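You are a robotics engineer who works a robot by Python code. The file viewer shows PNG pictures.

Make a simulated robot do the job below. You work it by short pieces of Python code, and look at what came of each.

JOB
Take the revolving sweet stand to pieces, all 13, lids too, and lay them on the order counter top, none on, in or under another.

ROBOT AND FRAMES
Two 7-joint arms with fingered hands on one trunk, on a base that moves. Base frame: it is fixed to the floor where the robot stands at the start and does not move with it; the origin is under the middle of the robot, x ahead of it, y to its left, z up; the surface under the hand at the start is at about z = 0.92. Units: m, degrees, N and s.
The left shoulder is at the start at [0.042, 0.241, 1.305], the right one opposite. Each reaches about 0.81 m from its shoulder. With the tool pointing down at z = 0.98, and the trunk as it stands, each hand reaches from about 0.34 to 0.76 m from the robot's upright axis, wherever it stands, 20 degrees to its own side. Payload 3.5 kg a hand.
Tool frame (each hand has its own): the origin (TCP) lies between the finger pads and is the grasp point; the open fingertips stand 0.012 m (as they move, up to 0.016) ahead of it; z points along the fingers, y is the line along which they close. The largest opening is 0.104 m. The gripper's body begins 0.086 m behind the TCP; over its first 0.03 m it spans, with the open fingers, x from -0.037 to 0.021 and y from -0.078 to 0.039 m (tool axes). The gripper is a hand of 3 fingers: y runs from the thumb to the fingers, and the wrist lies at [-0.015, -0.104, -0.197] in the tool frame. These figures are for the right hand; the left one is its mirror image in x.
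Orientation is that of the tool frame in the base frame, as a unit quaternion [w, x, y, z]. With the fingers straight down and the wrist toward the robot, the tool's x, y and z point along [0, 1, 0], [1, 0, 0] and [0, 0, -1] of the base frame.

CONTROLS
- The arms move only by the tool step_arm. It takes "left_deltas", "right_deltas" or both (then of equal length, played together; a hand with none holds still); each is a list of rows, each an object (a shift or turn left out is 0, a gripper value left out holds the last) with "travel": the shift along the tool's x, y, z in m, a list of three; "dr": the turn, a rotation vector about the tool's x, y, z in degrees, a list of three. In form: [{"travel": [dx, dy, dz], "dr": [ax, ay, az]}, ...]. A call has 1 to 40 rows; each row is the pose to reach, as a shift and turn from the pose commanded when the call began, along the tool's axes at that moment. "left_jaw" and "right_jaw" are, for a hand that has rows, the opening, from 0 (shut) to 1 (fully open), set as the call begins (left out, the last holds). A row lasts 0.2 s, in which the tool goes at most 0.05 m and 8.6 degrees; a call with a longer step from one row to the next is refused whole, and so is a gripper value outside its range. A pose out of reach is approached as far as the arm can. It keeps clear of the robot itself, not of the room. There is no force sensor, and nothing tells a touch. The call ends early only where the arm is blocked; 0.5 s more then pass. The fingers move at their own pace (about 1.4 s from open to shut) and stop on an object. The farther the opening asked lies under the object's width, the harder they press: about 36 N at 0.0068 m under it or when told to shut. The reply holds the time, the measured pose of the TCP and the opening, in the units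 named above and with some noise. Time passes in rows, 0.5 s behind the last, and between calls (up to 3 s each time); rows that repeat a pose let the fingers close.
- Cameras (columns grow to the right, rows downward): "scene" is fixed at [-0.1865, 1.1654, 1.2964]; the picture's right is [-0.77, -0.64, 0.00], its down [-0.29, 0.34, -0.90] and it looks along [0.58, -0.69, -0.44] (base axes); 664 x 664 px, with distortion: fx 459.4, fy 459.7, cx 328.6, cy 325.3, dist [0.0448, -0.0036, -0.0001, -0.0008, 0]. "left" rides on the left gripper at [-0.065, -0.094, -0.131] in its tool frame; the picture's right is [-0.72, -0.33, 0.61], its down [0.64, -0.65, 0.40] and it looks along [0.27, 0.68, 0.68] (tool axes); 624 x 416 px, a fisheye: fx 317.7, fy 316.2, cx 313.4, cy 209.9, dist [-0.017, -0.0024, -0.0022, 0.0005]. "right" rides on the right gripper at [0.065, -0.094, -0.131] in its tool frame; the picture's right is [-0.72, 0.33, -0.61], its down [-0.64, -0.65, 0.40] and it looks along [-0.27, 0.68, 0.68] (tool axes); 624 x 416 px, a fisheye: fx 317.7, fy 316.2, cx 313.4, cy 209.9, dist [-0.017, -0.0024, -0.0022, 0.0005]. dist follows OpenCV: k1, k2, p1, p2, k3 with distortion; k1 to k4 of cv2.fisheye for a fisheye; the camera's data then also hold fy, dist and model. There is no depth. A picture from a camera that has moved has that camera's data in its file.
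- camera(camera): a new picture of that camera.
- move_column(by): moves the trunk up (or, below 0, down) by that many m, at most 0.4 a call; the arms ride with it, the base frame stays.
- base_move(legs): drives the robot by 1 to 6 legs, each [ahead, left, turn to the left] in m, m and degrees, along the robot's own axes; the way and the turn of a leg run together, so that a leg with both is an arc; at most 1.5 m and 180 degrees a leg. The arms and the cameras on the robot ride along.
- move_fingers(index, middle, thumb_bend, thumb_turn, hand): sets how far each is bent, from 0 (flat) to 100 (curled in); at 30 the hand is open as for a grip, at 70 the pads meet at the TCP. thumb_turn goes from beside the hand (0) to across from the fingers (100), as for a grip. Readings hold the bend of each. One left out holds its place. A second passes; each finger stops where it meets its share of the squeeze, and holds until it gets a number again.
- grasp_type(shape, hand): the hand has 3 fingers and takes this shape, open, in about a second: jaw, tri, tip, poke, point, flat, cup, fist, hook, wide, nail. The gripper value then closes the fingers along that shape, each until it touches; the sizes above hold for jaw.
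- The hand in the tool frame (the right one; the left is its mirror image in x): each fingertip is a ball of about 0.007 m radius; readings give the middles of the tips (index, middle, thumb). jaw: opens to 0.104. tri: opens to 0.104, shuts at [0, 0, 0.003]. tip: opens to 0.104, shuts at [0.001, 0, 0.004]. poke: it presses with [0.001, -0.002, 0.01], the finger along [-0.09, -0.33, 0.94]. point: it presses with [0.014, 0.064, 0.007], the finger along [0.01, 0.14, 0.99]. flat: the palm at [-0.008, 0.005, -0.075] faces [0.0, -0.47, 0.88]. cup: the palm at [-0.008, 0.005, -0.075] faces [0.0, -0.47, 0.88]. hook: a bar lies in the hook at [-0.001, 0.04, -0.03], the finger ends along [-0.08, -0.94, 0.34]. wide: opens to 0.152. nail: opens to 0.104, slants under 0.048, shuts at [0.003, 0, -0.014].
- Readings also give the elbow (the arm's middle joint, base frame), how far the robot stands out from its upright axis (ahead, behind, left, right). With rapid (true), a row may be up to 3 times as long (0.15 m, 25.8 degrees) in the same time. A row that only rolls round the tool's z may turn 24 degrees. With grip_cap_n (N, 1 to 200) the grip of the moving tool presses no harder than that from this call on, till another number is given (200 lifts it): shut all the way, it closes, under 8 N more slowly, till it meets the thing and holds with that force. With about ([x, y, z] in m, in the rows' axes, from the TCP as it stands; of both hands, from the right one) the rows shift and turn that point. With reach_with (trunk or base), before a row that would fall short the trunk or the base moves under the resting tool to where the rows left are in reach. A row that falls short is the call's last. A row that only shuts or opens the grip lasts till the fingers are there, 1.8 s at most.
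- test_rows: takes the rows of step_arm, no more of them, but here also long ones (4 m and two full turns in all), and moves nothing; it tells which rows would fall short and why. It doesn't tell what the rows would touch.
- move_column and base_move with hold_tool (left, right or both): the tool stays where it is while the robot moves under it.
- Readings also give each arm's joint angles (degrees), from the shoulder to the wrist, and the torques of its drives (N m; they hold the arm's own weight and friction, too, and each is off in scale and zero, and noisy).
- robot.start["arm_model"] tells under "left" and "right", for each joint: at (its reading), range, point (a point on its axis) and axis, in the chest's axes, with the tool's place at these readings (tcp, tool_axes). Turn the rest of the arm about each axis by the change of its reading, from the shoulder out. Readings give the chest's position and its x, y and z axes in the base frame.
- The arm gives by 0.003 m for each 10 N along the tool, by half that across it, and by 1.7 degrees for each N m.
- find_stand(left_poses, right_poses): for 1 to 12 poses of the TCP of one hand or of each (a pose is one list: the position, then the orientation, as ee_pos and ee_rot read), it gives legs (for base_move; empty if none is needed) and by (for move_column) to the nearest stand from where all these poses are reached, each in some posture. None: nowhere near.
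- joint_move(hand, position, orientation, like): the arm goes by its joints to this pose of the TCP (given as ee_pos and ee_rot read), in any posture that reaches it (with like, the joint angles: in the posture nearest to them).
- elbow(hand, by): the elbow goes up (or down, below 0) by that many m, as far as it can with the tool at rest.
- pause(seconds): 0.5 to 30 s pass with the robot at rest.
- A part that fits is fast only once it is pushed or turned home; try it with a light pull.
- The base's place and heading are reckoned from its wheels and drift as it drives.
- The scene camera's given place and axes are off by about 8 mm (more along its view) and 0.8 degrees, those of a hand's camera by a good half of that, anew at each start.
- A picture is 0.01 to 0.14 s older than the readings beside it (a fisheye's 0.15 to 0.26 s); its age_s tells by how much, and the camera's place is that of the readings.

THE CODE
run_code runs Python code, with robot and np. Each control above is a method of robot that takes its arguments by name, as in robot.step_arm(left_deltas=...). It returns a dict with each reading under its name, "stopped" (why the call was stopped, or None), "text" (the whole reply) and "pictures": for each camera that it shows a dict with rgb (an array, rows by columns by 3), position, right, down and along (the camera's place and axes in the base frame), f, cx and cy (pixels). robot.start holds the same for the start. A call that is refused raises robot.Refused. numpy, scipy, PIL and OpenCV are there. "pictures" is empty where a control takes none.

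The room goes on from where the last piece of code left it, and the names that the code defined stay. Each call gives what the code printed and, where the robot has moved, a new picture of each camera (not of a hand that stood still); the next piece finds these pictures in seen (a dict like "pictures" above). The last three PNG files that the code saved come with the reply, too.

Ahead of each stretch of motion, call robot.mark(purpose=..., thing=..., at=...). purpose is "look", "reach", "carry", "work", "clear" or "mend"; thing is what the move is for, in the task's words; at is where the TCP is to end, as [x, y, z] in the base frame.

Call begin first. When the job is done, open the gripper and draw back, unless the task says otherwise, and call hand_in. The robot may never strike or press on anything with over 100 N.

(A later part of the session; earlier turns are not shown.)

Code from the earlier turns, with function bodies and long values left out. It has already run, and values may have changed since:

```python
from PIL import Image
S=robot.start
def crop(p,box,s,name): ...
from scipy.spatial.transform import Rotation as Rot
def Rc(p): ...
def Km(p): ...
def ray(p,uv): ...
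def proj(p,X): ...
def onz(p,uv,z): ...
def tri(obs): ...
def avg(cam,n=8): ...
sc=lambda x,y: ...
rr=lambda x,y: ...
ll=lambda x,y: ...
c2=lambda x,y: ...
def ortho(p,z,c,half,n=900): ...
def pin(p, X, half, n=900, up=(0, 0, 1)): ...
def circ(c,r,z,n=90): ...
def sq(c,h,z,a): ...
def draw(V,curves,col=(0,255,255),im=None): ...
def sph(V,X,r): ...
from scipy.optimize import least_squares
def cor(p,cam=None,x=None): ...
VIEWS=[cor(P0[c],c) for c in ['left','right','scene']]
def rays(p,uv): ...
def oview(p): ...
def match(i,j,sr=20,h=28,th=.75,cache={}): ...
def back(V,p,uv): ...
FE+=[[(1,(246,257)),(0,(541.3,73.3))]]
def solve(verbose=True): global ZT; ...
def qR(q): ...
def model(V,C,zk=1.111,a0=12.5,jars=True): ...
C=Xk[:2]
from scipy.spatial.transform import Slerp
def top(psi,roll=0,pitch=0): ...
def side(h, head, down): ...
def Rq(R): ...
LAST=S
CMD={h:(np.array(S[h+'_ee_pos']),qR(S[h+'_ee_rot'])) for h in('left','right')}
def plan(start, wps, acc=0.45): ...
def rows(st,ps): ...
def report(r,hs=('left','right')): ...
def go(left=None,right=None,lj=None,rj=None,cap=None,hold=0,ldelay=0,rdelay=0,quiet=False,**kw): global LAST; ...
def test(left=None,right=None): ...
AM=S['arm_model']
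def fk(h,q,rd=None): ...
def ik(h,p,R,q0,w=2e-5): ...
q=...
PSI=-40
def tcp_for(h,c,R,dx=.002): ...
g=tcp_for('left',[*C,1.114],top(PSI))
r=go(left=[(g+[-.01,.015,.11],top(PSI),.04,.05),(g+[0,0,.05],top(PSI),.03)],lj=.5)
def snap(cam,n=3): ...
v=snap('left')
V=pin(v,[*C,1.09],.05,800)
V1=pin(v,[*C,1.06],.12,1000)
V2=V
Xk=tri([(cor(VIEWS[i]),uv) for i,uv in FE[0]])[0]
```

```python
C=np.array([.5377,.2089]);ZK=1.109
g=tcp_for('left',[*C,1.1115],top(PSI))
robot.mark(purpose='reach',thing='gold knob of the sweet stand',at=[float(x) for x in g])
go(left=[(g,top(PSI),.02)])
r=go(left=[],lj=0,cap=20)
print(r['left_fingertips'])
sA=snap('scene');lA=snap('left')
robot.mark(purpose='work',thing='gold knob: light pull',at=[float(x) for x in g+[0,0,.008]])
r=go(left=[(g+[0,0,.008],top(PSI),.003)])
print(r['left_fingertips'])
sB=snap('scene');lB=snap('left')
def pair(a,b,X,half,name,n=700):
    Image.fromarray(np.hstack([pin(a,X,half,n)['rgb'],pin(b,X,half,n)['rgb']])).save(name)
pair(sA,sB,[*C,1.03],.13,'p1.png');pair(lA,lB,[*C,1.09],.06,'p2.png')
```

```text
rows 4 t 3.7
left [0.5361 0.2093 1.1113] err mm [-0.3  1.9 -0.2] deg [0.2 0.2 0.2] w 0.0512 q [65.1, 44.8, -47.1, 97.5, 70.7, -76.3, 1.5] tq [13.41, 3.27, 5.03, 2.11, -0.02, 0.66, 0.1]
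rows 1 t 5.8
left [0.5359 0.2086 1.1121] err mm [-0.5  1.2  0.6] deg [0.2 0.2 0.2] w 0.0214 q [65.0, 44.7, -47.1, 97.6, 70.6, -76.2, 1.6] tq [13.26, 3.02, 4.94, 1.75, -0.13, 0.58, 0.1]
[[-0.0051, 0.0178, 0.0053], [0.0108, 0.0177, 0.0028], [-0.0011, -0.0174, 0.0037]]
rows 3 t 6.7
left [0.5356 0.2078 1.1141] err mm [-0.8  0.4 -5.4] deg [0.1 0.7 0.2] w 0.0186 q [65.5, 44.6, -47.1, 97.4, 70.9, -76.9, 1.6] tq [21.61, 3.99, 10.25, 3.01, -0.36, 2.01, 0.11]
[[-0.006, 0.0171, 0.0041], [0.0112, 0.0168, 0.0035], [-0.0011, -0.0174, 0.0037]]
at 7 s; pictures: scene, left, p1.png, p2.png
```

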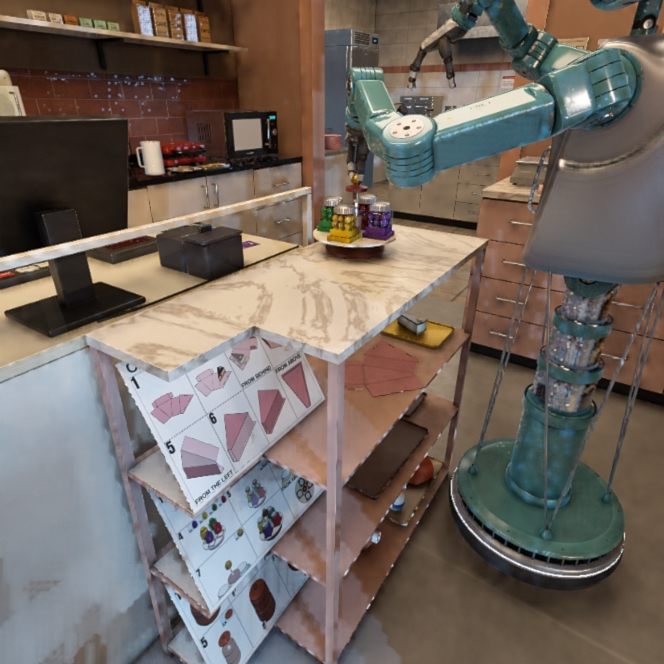

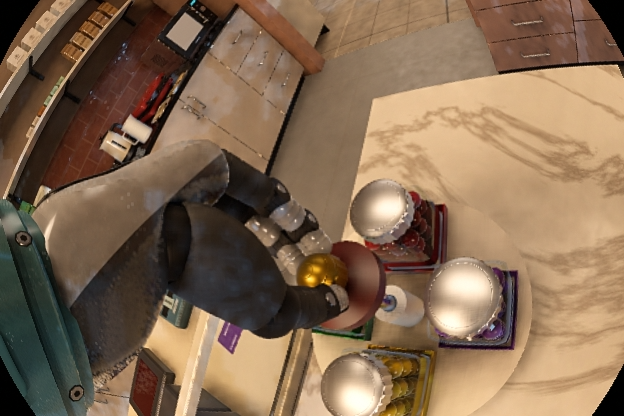

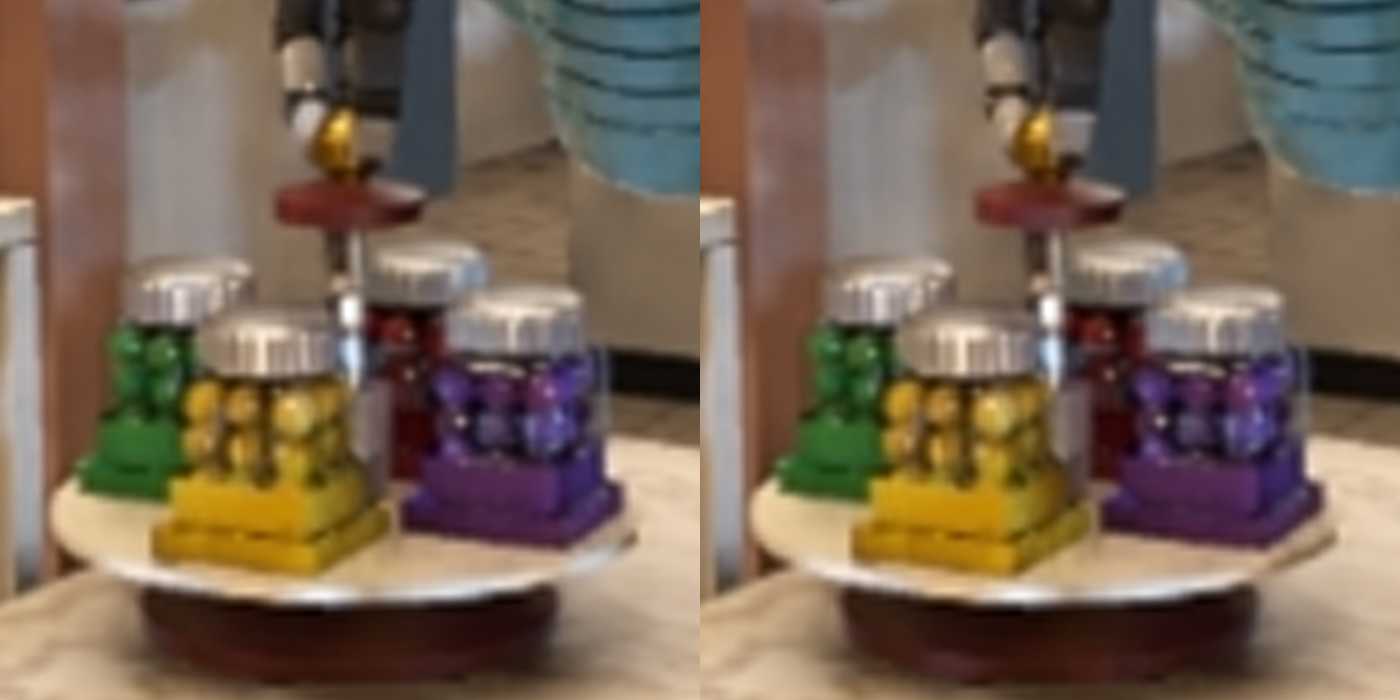

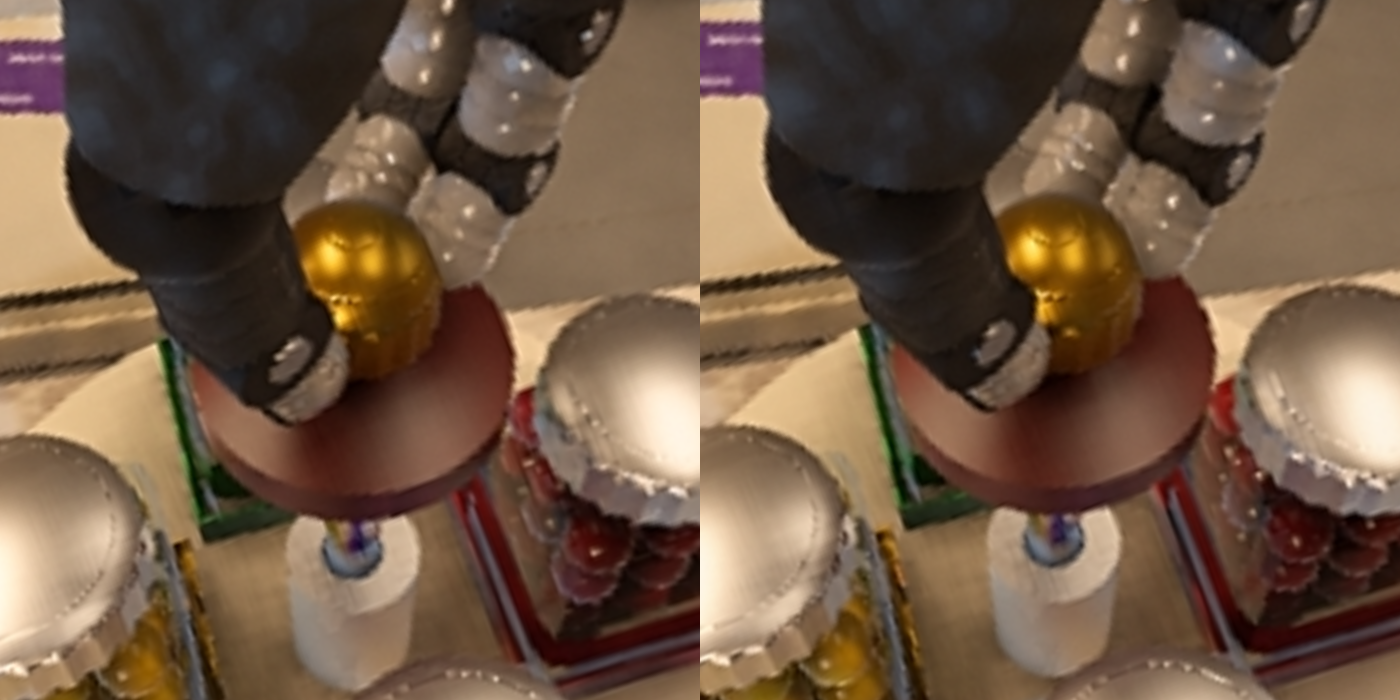

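```python
def twist(h,c,z0,z1,p0,p1,dx=.002):
    n=max(1,int(np.ceil(abs(p1-p0)/20)))
    return [(tcp_for(h,[c[0],c[1],z0+(z1-z0)*k/n],top(p0+(p1-p0)*k/n),dx),top(p0+(p1-p0)*k/n),.02) for k in range(1,n+1)]
robot.mark(purpose='work',thing='gold knob: unscrew',at=[float(C[0]),float(C[1]),1.115])
r=go(left=[(g+[0,0,.003],top(PSI),.01)]+twist('left',C,1.1145,1.115,PSI,20))
print(r['left_fingertips'])
sB=snap('scene');lB=snap('left')
pair(sA,sB,[*C,1.03],.13,'p1.png');pair(lA,lB,[*C,1.09],.06,'p2.png')
```

```text
rows 10 t 9.2
left [0.5381 0.2056 1.1133] err mm [-0.3 -1.4 -1.7] deg [-0.3  0.2 -0.4] w 0.0185 q [67.5, 34.9, -53.5, 105.7, 36.1, -103.7, 67.2] tq [18.37, 3.34, 6.6, 1.53, -1.35, 0.18, 0.09]
[[-0.0067, 0.0158, 0.0032], [0.0112, 0.0168, 0.0035], [0.0002, -0.0174, 0.0034]]
at 9 s; pictures: scene, left, p1.png, p2.png
```

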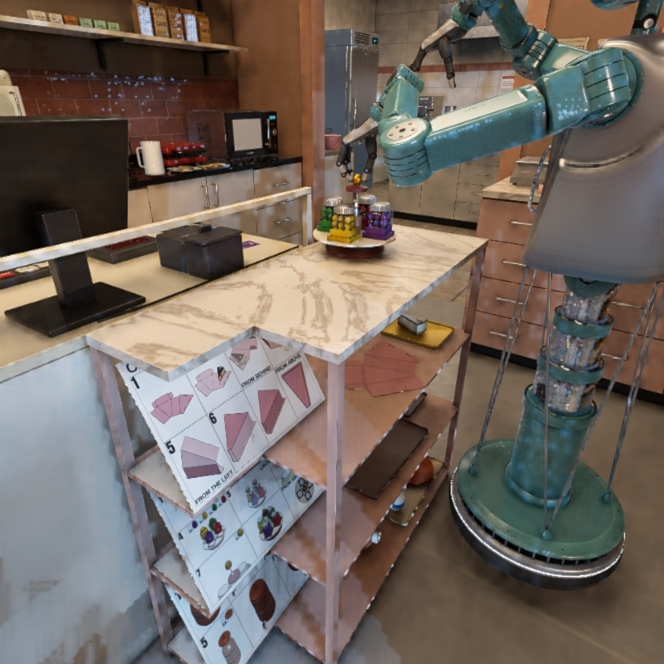

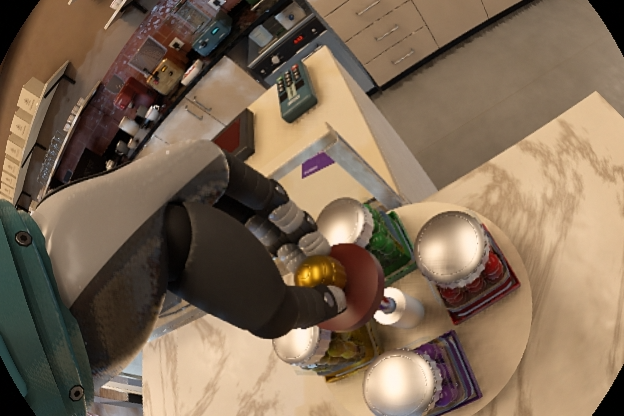

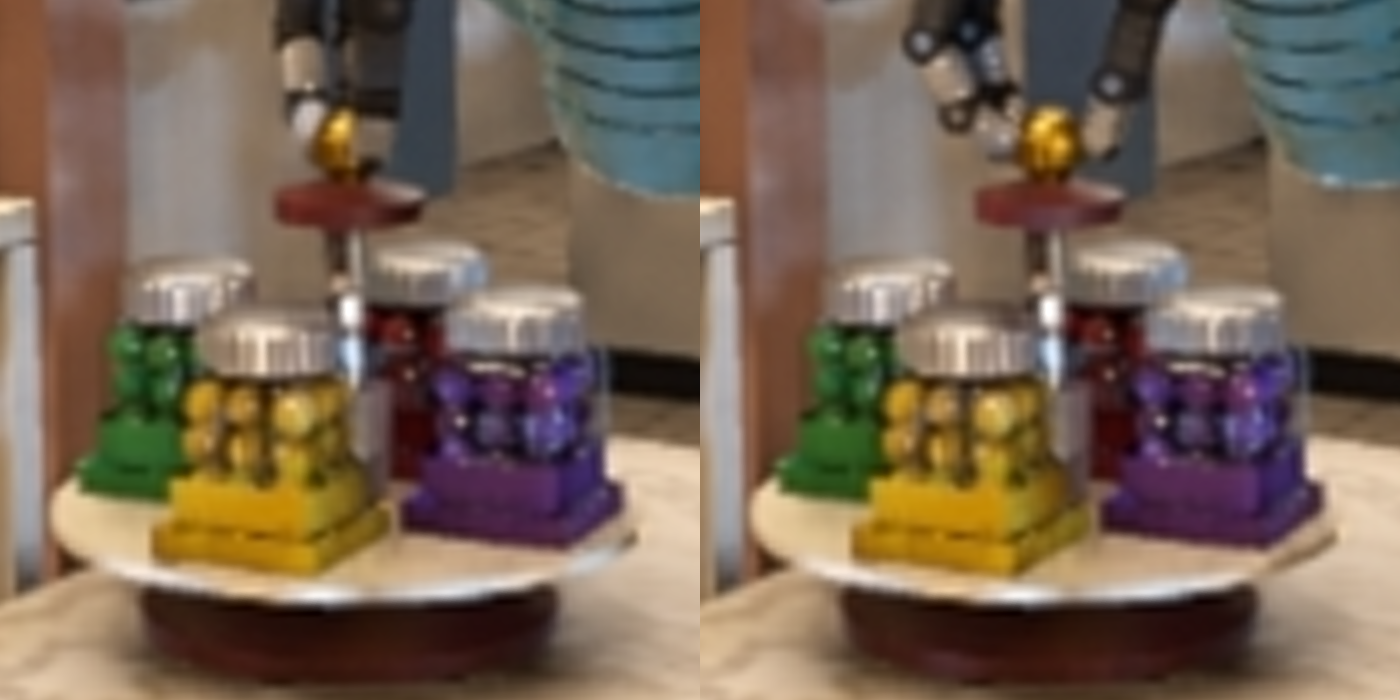

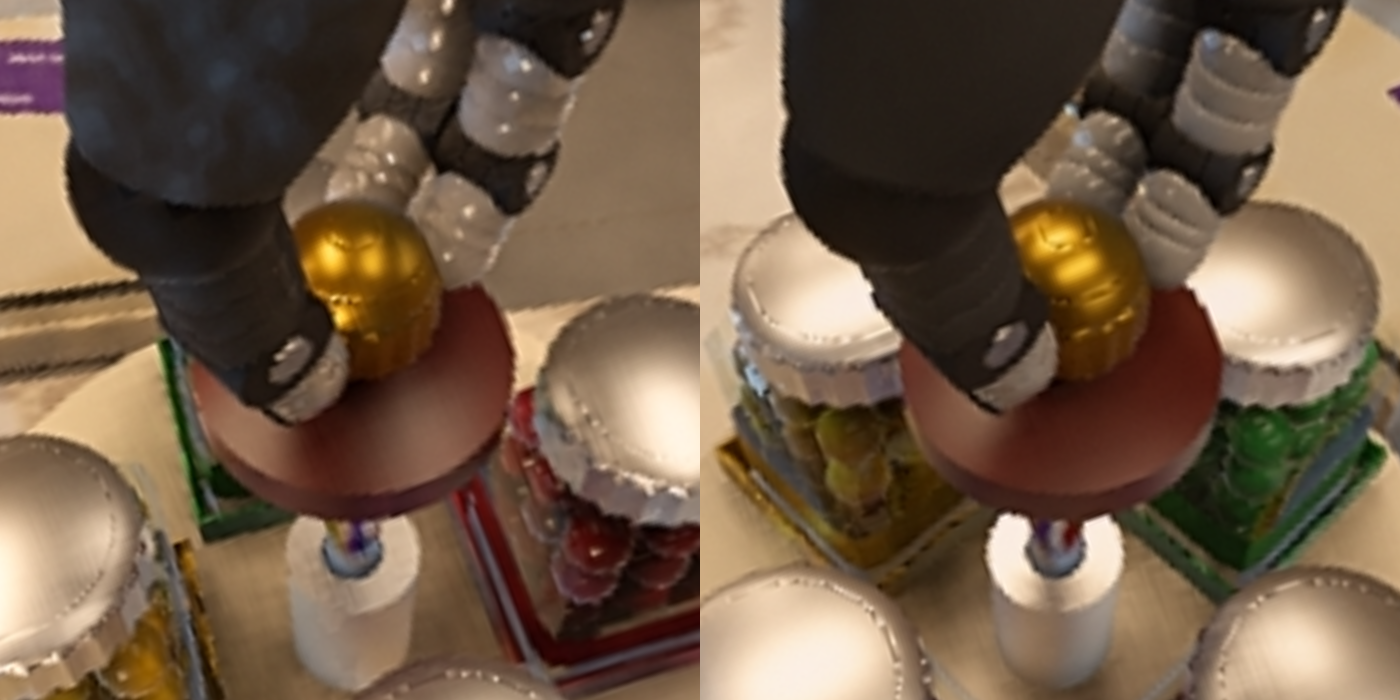

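```python
r=go(left=twist('left',C,1.115,1.116,20,80))
print(r['left_fingertips'],r['left_elbow'],r['chest position'])
sB=snap('scene');lB=snap('left')
pair(sA,sB,[*C,1.09],.05,'p1.png');pair(lA,lB,[*C,1.09],.04,'p2.png')
```

```text
rows 10 t 11.6
left [0.5416 0.2074 1.1133] err mm [ 1.9 -1.2 -2.7] deg [-0.1  0.1 -0.3] w 0.0185 q [96.9, 22.1, -93.1, 79.6, 66.6, -114.9, 131.4] tq [20.92, 2.62, 4.96, -1.17, -0.79, -1.82, 0.09]
[[-0.0068, 0.015, 0.003], [0.011, 0.0179, 0.0027], [-0.001, -0.0171, 0.0035]] [0.336, 0.3308, 1.3168] [0.0232, -0.0015, 1.3031]
at 12 s; pictures: scene, left, p1.png, p2.png
```

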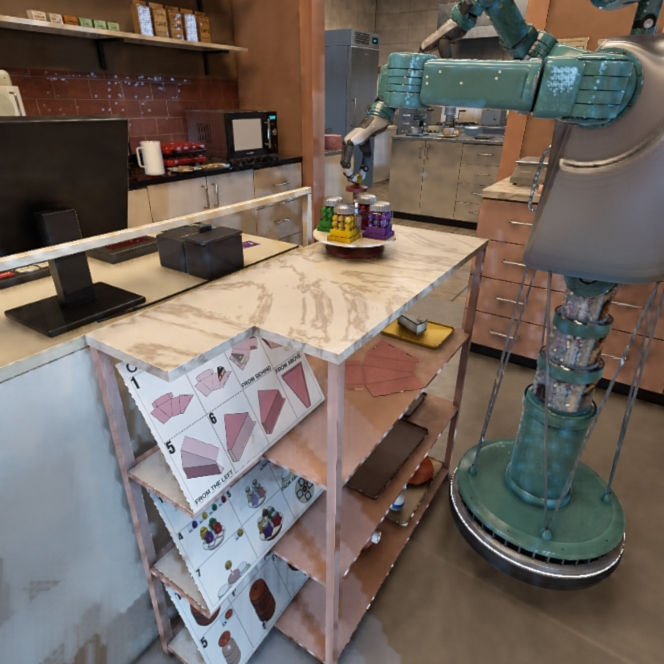

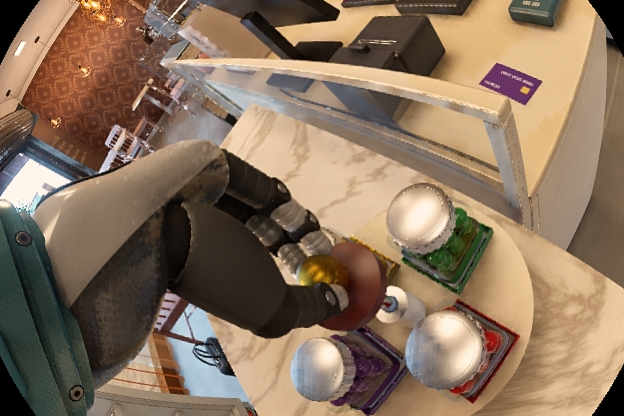

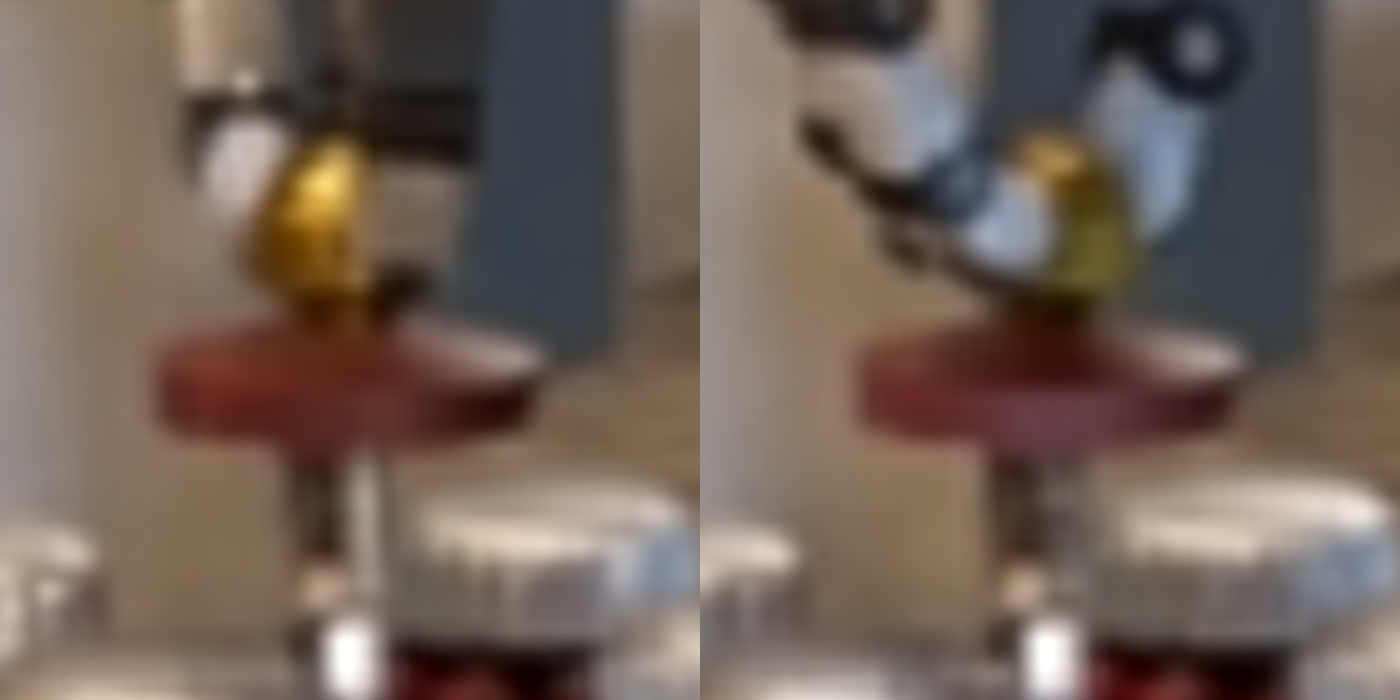

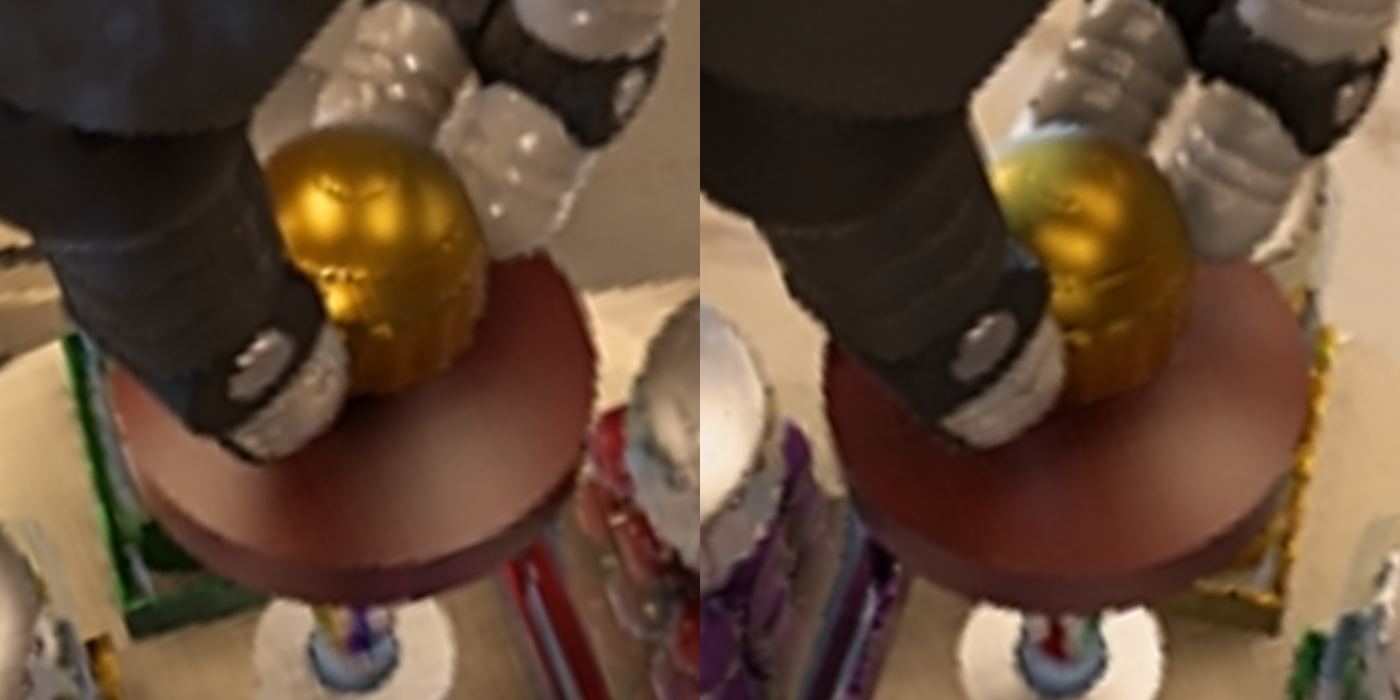

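```python
def yaw(R): return np.degrees(np.arctan2(R[1,1],R[0,1]))
def raw(h,ps,jaw=None,cap=None,quiet=False,**kw):
    global LAST
    a=dict(kw);a[h+'_deltas']=rows(CMD[h],ps)
    if jaw is not None: a[h+'_jaw']=float(jaw)
    if cap is not None: a['grip_cap_n']=cap
    r=robot.step_arm(**a);LAST=r;CMD[h]=ps[-1]
    if r['stopped']: print(r['text'])
    if not quiet: print('rows',len(ps),'t',r['time']);report(r,[h])
    return r
def rollrows(st,d,step=16):
    n=int(np.ceil(abs(d)/step))+1;w=np.ones(n);w[0]=w[-1]=.5;t=np.cumsum(w)/w.sum()
    return [(st[0],Rot.from_euler('z',d*k,degrees=True).as_matrix()@st[1]) for k in t]
g2=tcp_for('left',[*C,1.1125],top(-100))
st=(g2,top(80))
ps=[(CMD['left'][0]+[0,0,-.002],top(80)),st]+rollrows(st,-180)
print(robot.test_rows(left_deltas=rows(CMD['left'],ps))['text'])
robot.mark(purpose='work',thing='gold knob: regrip to unscrew',at=[float(x) for x in g2])
ps=[(CMD['left'][0]+[0,0,-.002],top(80)),(CMD['left'][0]+[0,0,-.003],top(80))]
st=(g2,top(76));ps+=[st]+rollrows(st,-176)
r=raw('left',ps,jaw=.45)
sB=snap('scene');lB=snap('left')
pair(sA,sB,[*C,1.09],.05,'p1.png');pair(lA,lB,[*C,1.09],.04,'p2.png')
```

```text
every row is in reach
left fingertips at the last pose, as now bent (base frame): [[0.526, 0.197, 1.11], [0.544, 0.192, 1.11], [0.538, 0.227, 1.11]]
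rows 15 t 14.9
left [0.536  0.2109 1.1122] err mm [ 0.3  1.7 -0.3] deg [-0.6  0.2 -0.2] w 0.0467 q [91.5, 36.2, -83.9, 59.7, 122.7, -84.8, -77.7] tq [16.77, 0.16, 4.69, -0.16, 0.49, 0.03, 0.1]
at 15 s; pictures: scene, left, p1.png, p2.png
```

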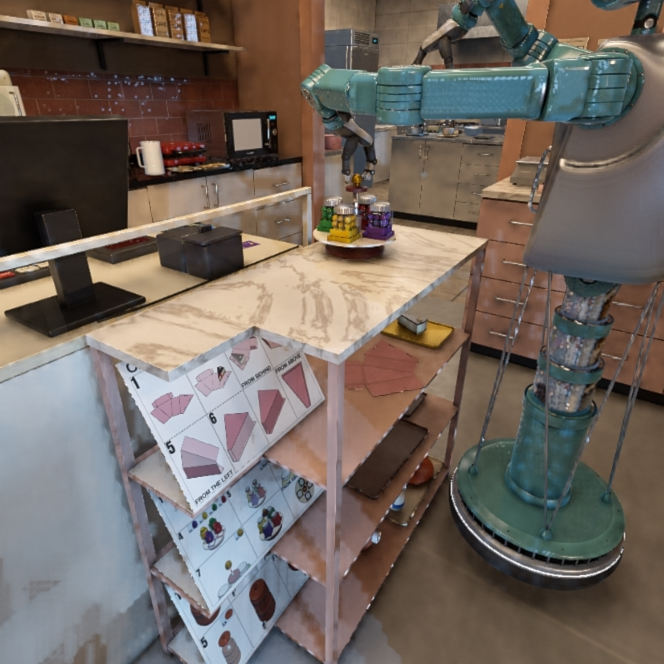

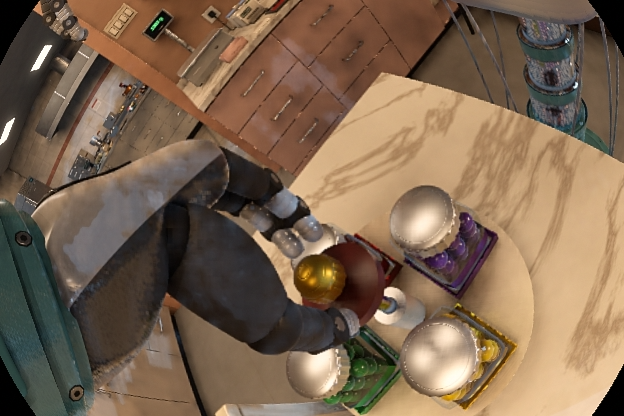

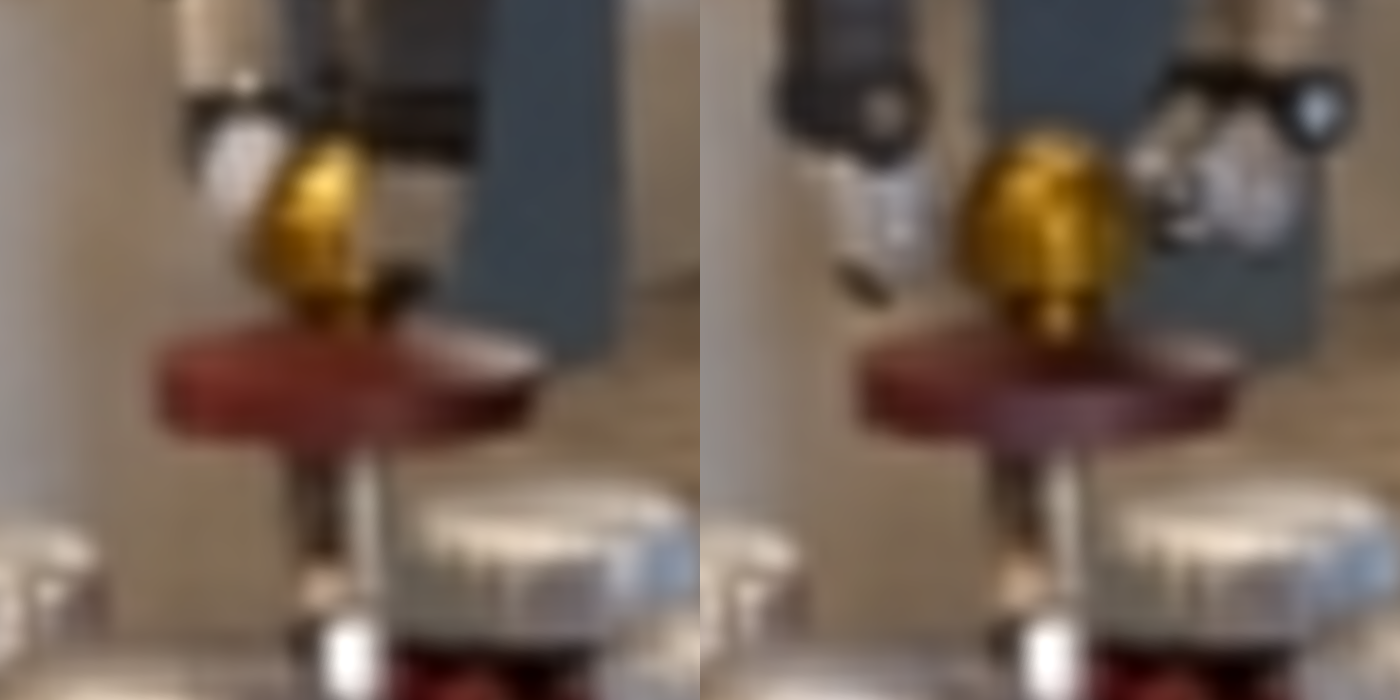

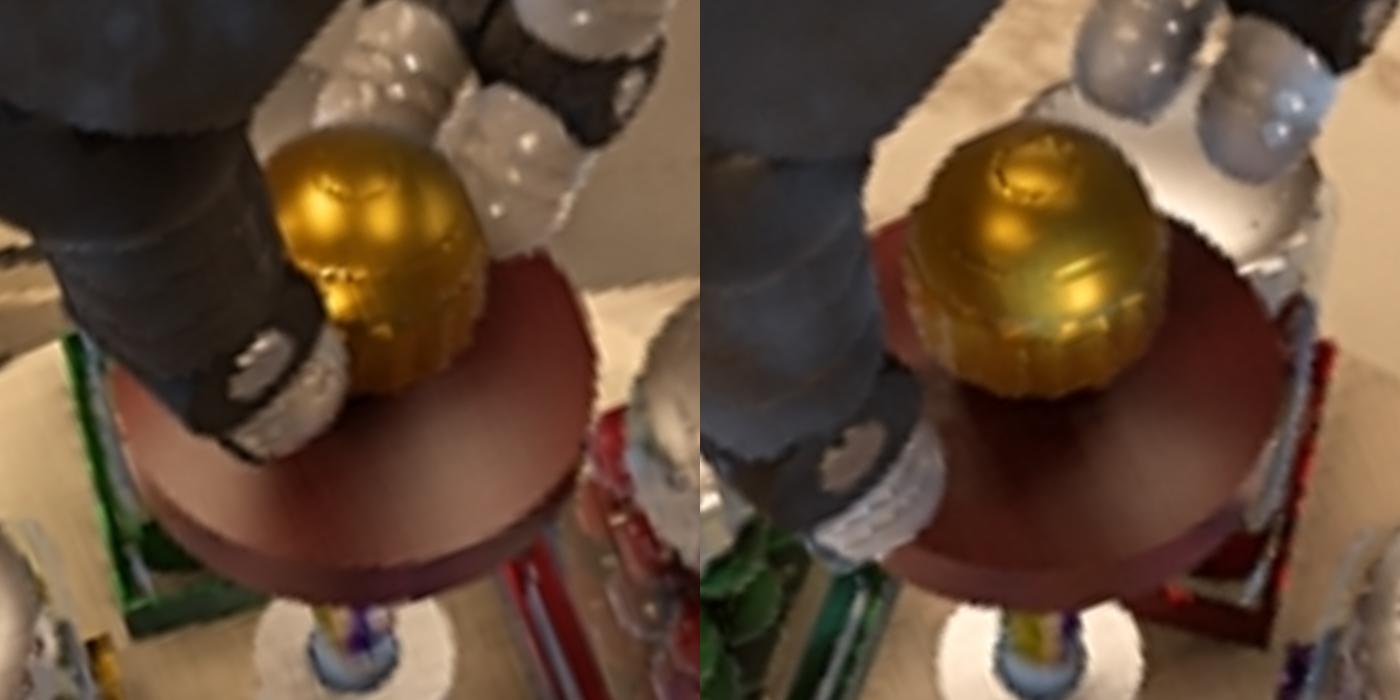

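```python
def spin(h,d,step=14,dx=.002,lift=0,pre=0,jaw=None,cap=None):
    # roll about the held thing's axis (dx beside the TCP); optional lift first
    global LAST
    ab=np.array([dx if h=='left' else -dx,0,0]);p0,R0=CMD[h]
    n=int(np.ceil(abs(d)/step))+1;w=np.ones(n);w[0]=w[-1]=.5;t=np.cumsum(w)/w.sum()
    rs=[{'travel':[0,0,0]}]*pre+([{'travel':[0,0,-lift]}] if lift else [])+[{'travel':[0,0,-lift],'dr':[0,0,-round(float(d*k),3)]} for k in t]
    a={h+'_deltas':rs,'about':[float(x) for x in ab]}
    if jaw is not None: a[h+'_jaw']=float(jaw)
    if cap is not None: a['grip_cap_n']=cap
    r=robot.step_arm(**a);LAST=r
    R1=R0@Rot.from_euler('z',-d,degrees=True).as_matrix();CMD[h]=(p0+R0@ab+R0@[0,0,-lift]-R1@ab,R1)
    print('rows',len(rs),'t',r['time']);report(r,[h]);return r
robot.mark(purpose='work',thing='gold knob: unscrew',at=[float(C[0]),float(C[1]),1.114])
go(left=[(tcp_for('left',[*C,1.111],top(-100)),top(-100),.01)],lj=0,cap=20,hold=3)
print(LAST['left_fingertips'])
r=spin('left',160,lift=.003)
sB=snap('scene');lB=snap('left')
pair(sA,sB,[*C,1.09],.05,'p1.png');pair(lA,lB,[*C,1.09],.04,'p2.png')
```

```text
rows 4 t 16.1
left [0.5363 0.2109 1.1108] err mm [ 0.6  1.7 -0.2] deg [-0.3  0.  -0.1] w 0.0243 q [91.4, 36.3, -84.0, 59.9, 122.5, -84.5, -77.4] tq [16.5, 0.85, 4.43, -0.02, 0.44, 0.12, 0.1]
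[[-0.007, 0.0177, 0.0053], [0.0107, 0.0195, 0.0029], [-0.0001, -0.02, 0.003]]
rows 14 t 19.3
left [0.5414 0.2062 1.1124] err mm [ 2.  -1.7 -1.6] deg [-0.1 -0.7 -0.3] w 0.0195 q [101.6, 27.8, -101.1, 91.2, 65.3, -102.1, 120.9] tq [16.93, 1.89, 4.96, -1.96, -0.53, -1.55, -0.02]
at 19 s; pictures: scene, left, p1.png, p2.png
```

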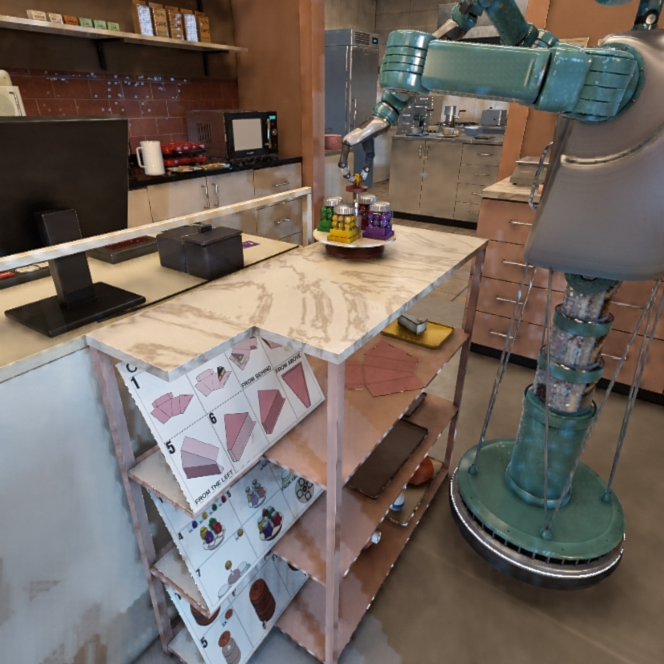

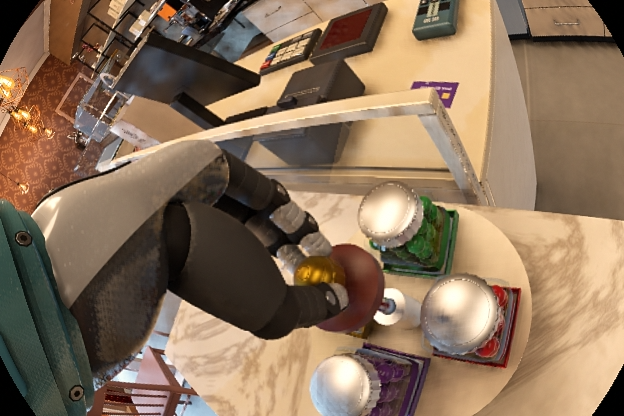

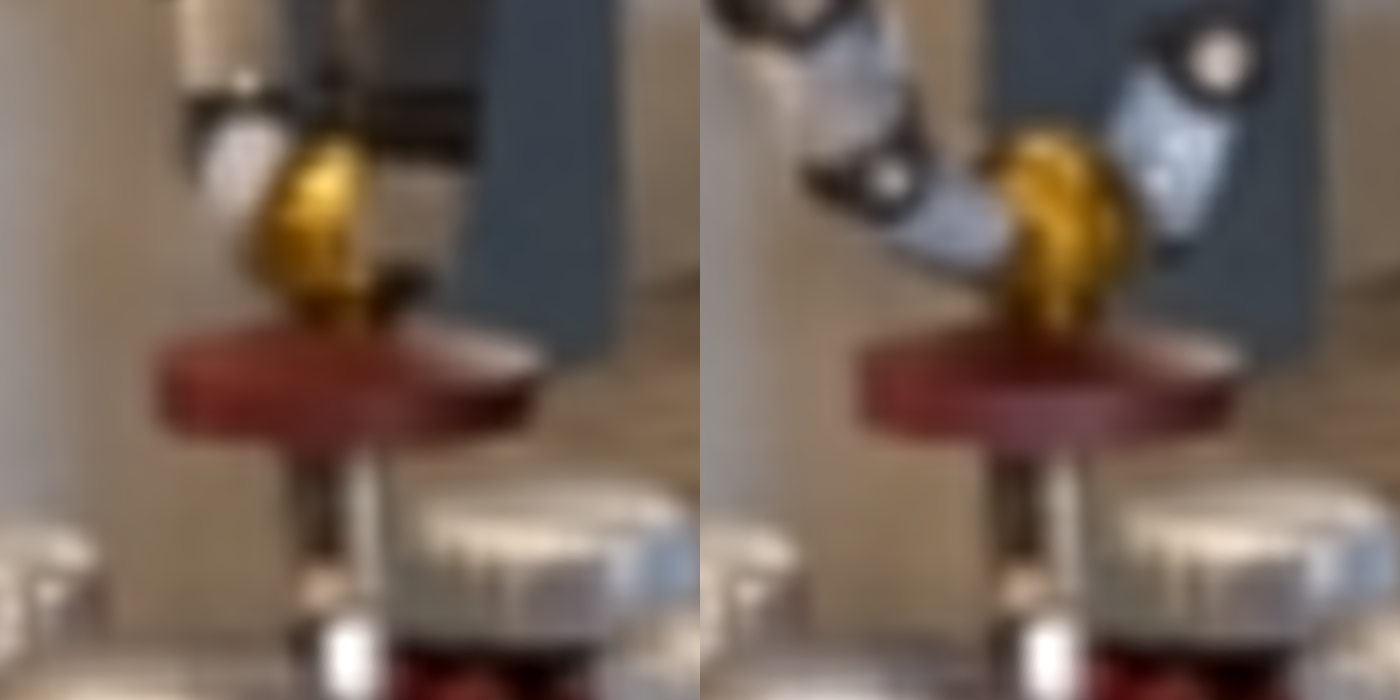

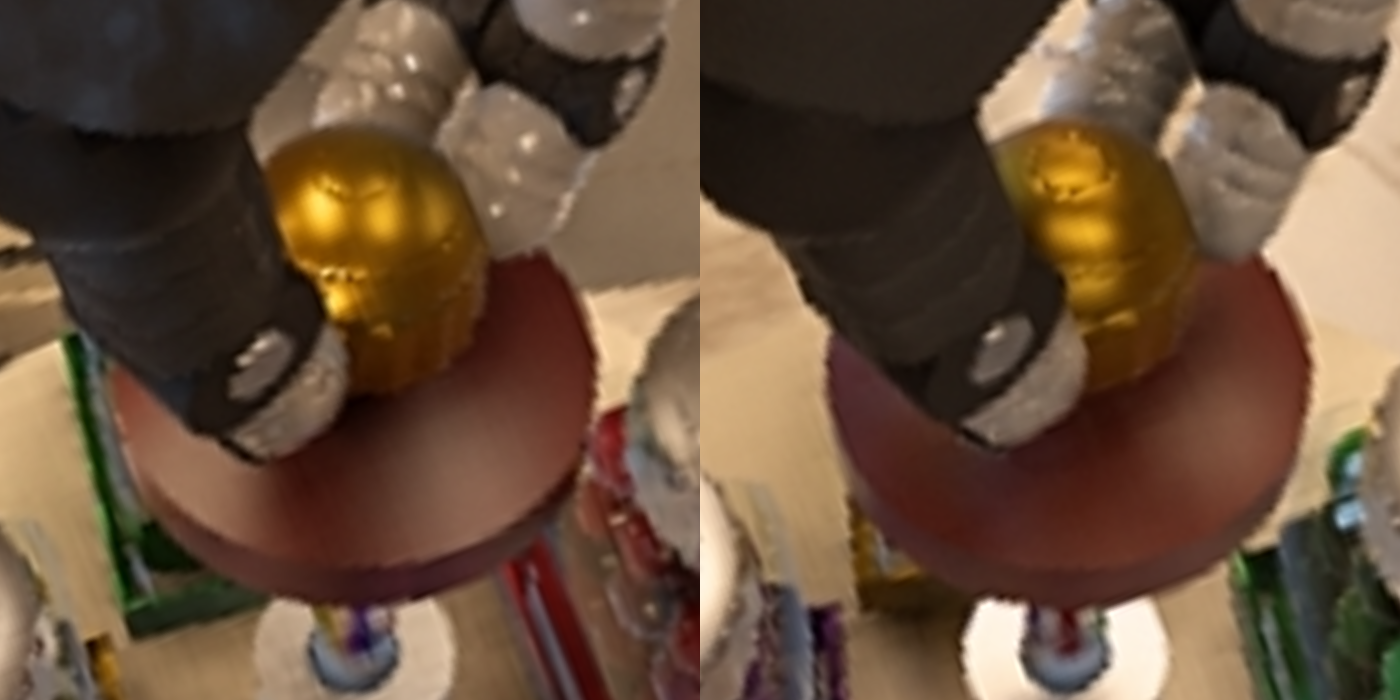

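```python
CMD['left']=(CMD['left'][0]+[0,.0012,0],CMD['left'][1])
C=np.array([.5385,.2087])
def regrip(h,c,z,psi_to,jaw,dx=.002,step=16):
    p0,R0=CMD[h];ps0=yaw(R0);g=tcp_for(h,[c[0],c[1],z],top(psi_to),dx)
    ps=[((p0+g)/2,R0),(g,top(ps0-4))];ps+=rollrows(ps[-1],psi_to-(ps0-4),step)
    return raw(h,ps,jaw=jaw)
robot.mark(purpose='work',thing='gold knob: unscrew',at=[float(C[0]),float(C[1]),1.114])
regrip('left',C,1.1115,-105,.42)
go(left=[],lj=0,cap=20)
r=spin('left',170,lift=.0035)
sB=snap('scene');lB=snap('left')
pair(sA,sB,[*C,1.09],.05,'p1.png');pair(lA,lB,[*C,1.09],.04,'p2.png')
```

```text
rows 14 t 22.6
left [0.5364 0.2088 1.1109] err mm [-0.2 -0.4 -0.6] deg [-0.1  0.4  0.1] w 0.0431 q [91.4, 33.2, -86.1, 54.8, 124.0, -87.3, -83.9] tq [17.13, 1.04, 4.05, 0.22, 0.41, 0.14, 0.16]
rows 1 t 24.1
left [0.5359 0.2088 1.1111] err mm [-0.7 -0.4 -0.4] deg [-0.1  0.4  0.2] w 0.02 q [91.5, 33.3, -86.1, 55.0, 123.9, -87.2, -83.7] tq [16.73, 0.96, 4.53, -0.26, 0.45, 0.23, 0.04]
rows 15 t 27.6
left [0.5408 0.2074 1.1141] err mm [ 0.5 -0.5 -0.9] deg [0.1 0.1 0.2] w 0.0183 q [101.9, 25.3, -103.1, 87.2, 68.2, -103.0, 124.5] tq [17.75, 0.52, 5.41, -1.41, -0.37, -1.17, 0.06]
at 28 s; pictures: scene, left, p1.png, p2.png
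```

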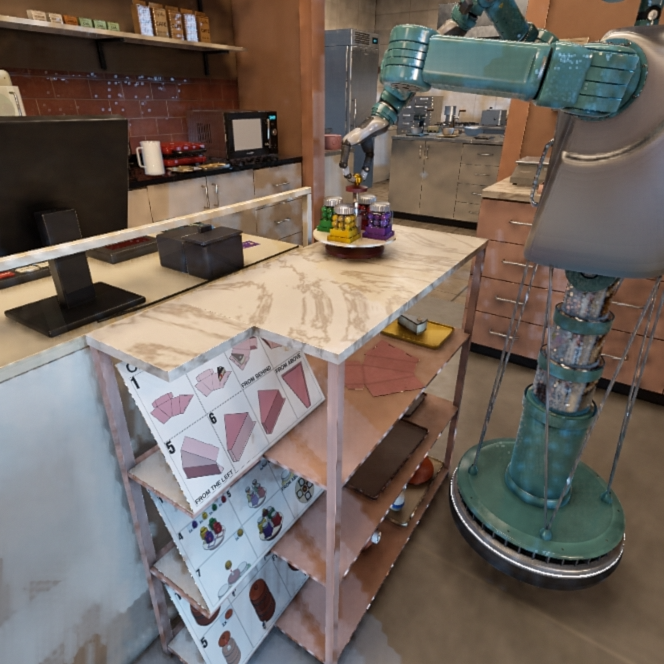

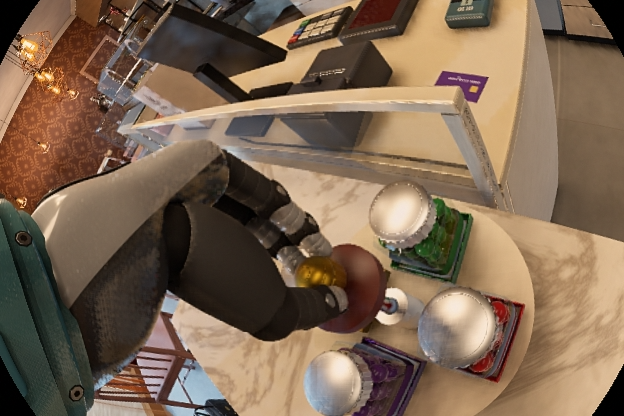

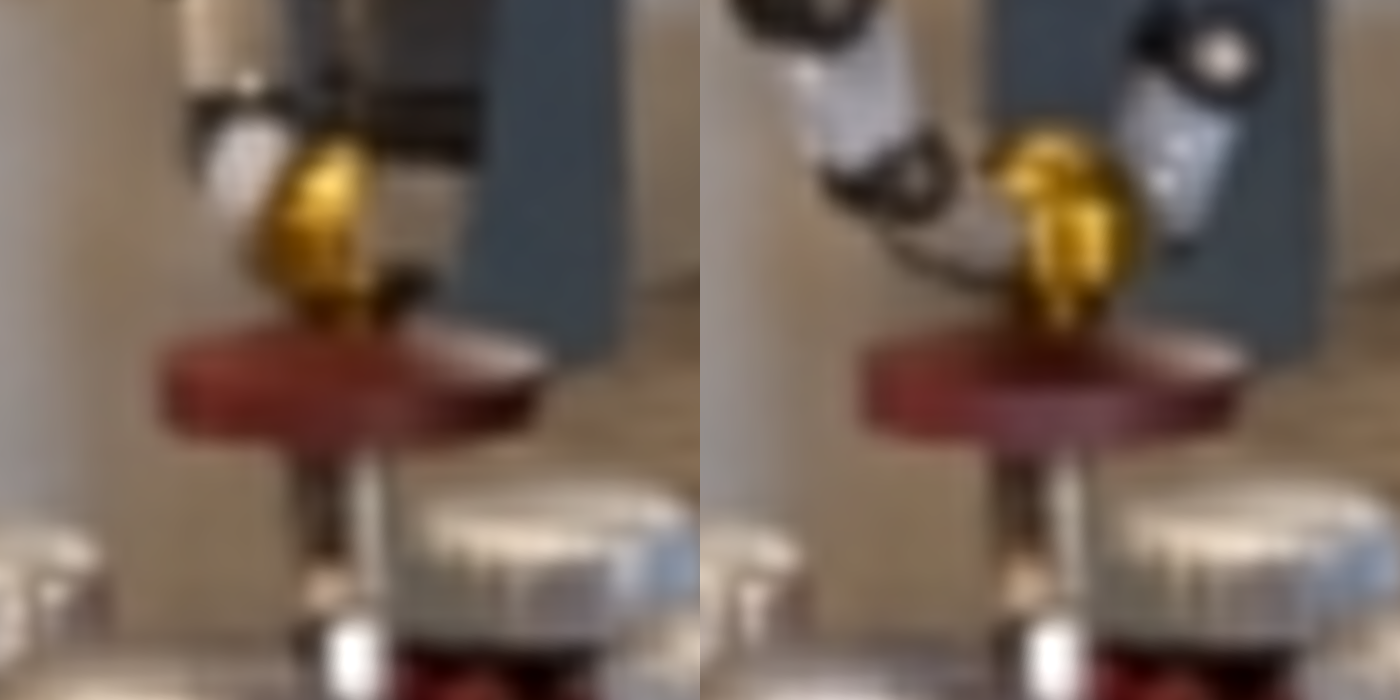

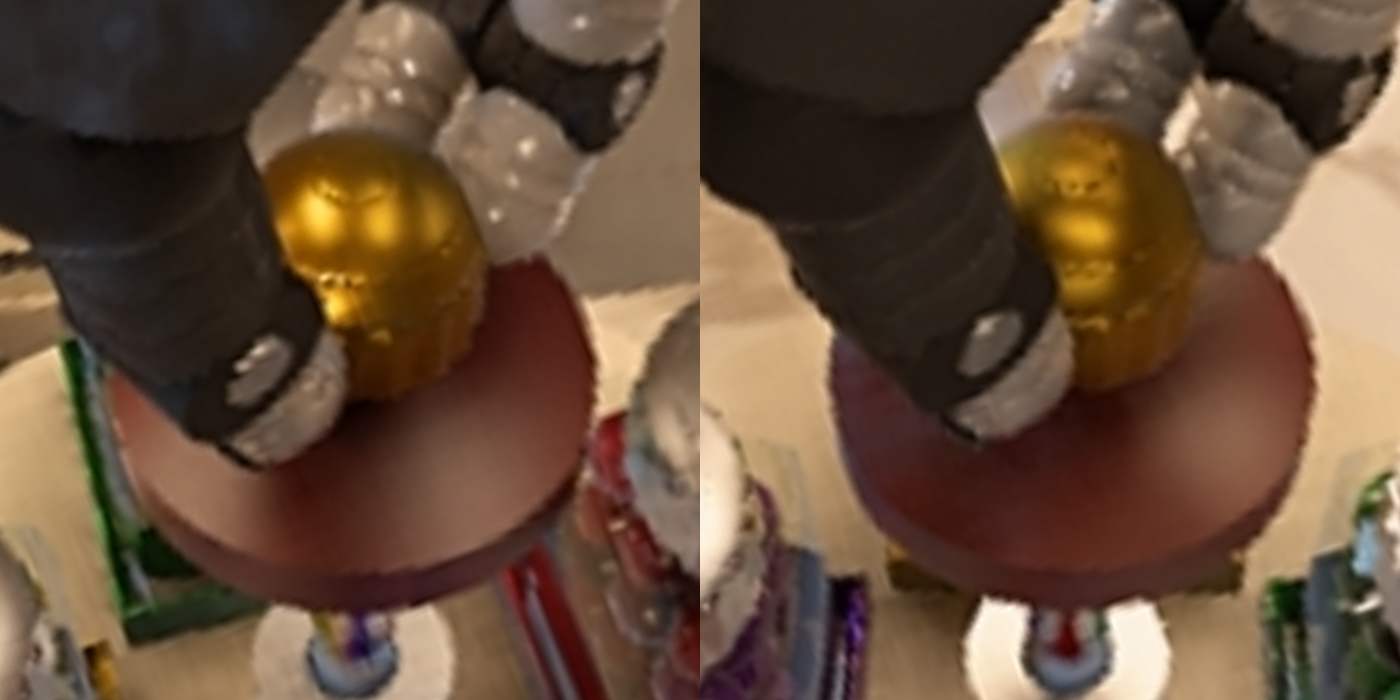

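```python
p,R=CMD['left']
robot.mark(purpose='work',thing='gold knob: lift off',at=[float(x) for x in p+[0,0,.004]])
r=go(left=[(p+[0,0,.004],R,.004)])
sB=snap('scene');lB=snap('left')
pair(sA,sB,[*C,1.09],.05,'p1.png');pair(lA,lB,[*C,1.09],.04,'p2.png')
```

```text
rows 1 t 28.2
left [0.5423 0.206  1.1144] err mm [ 2.  -1.9 -4.6] deg [0.1 0.3 0.3] w 0.0183 q [101.9, 25.3, -102.9, 87.3, 68.4, -103.2, 124.4] tq [21.81, 1.34, 6.95, -1.32, -0.92, -1.43, 0.1]
at 28 s; pictures: scene, p1.png, p2.png
```

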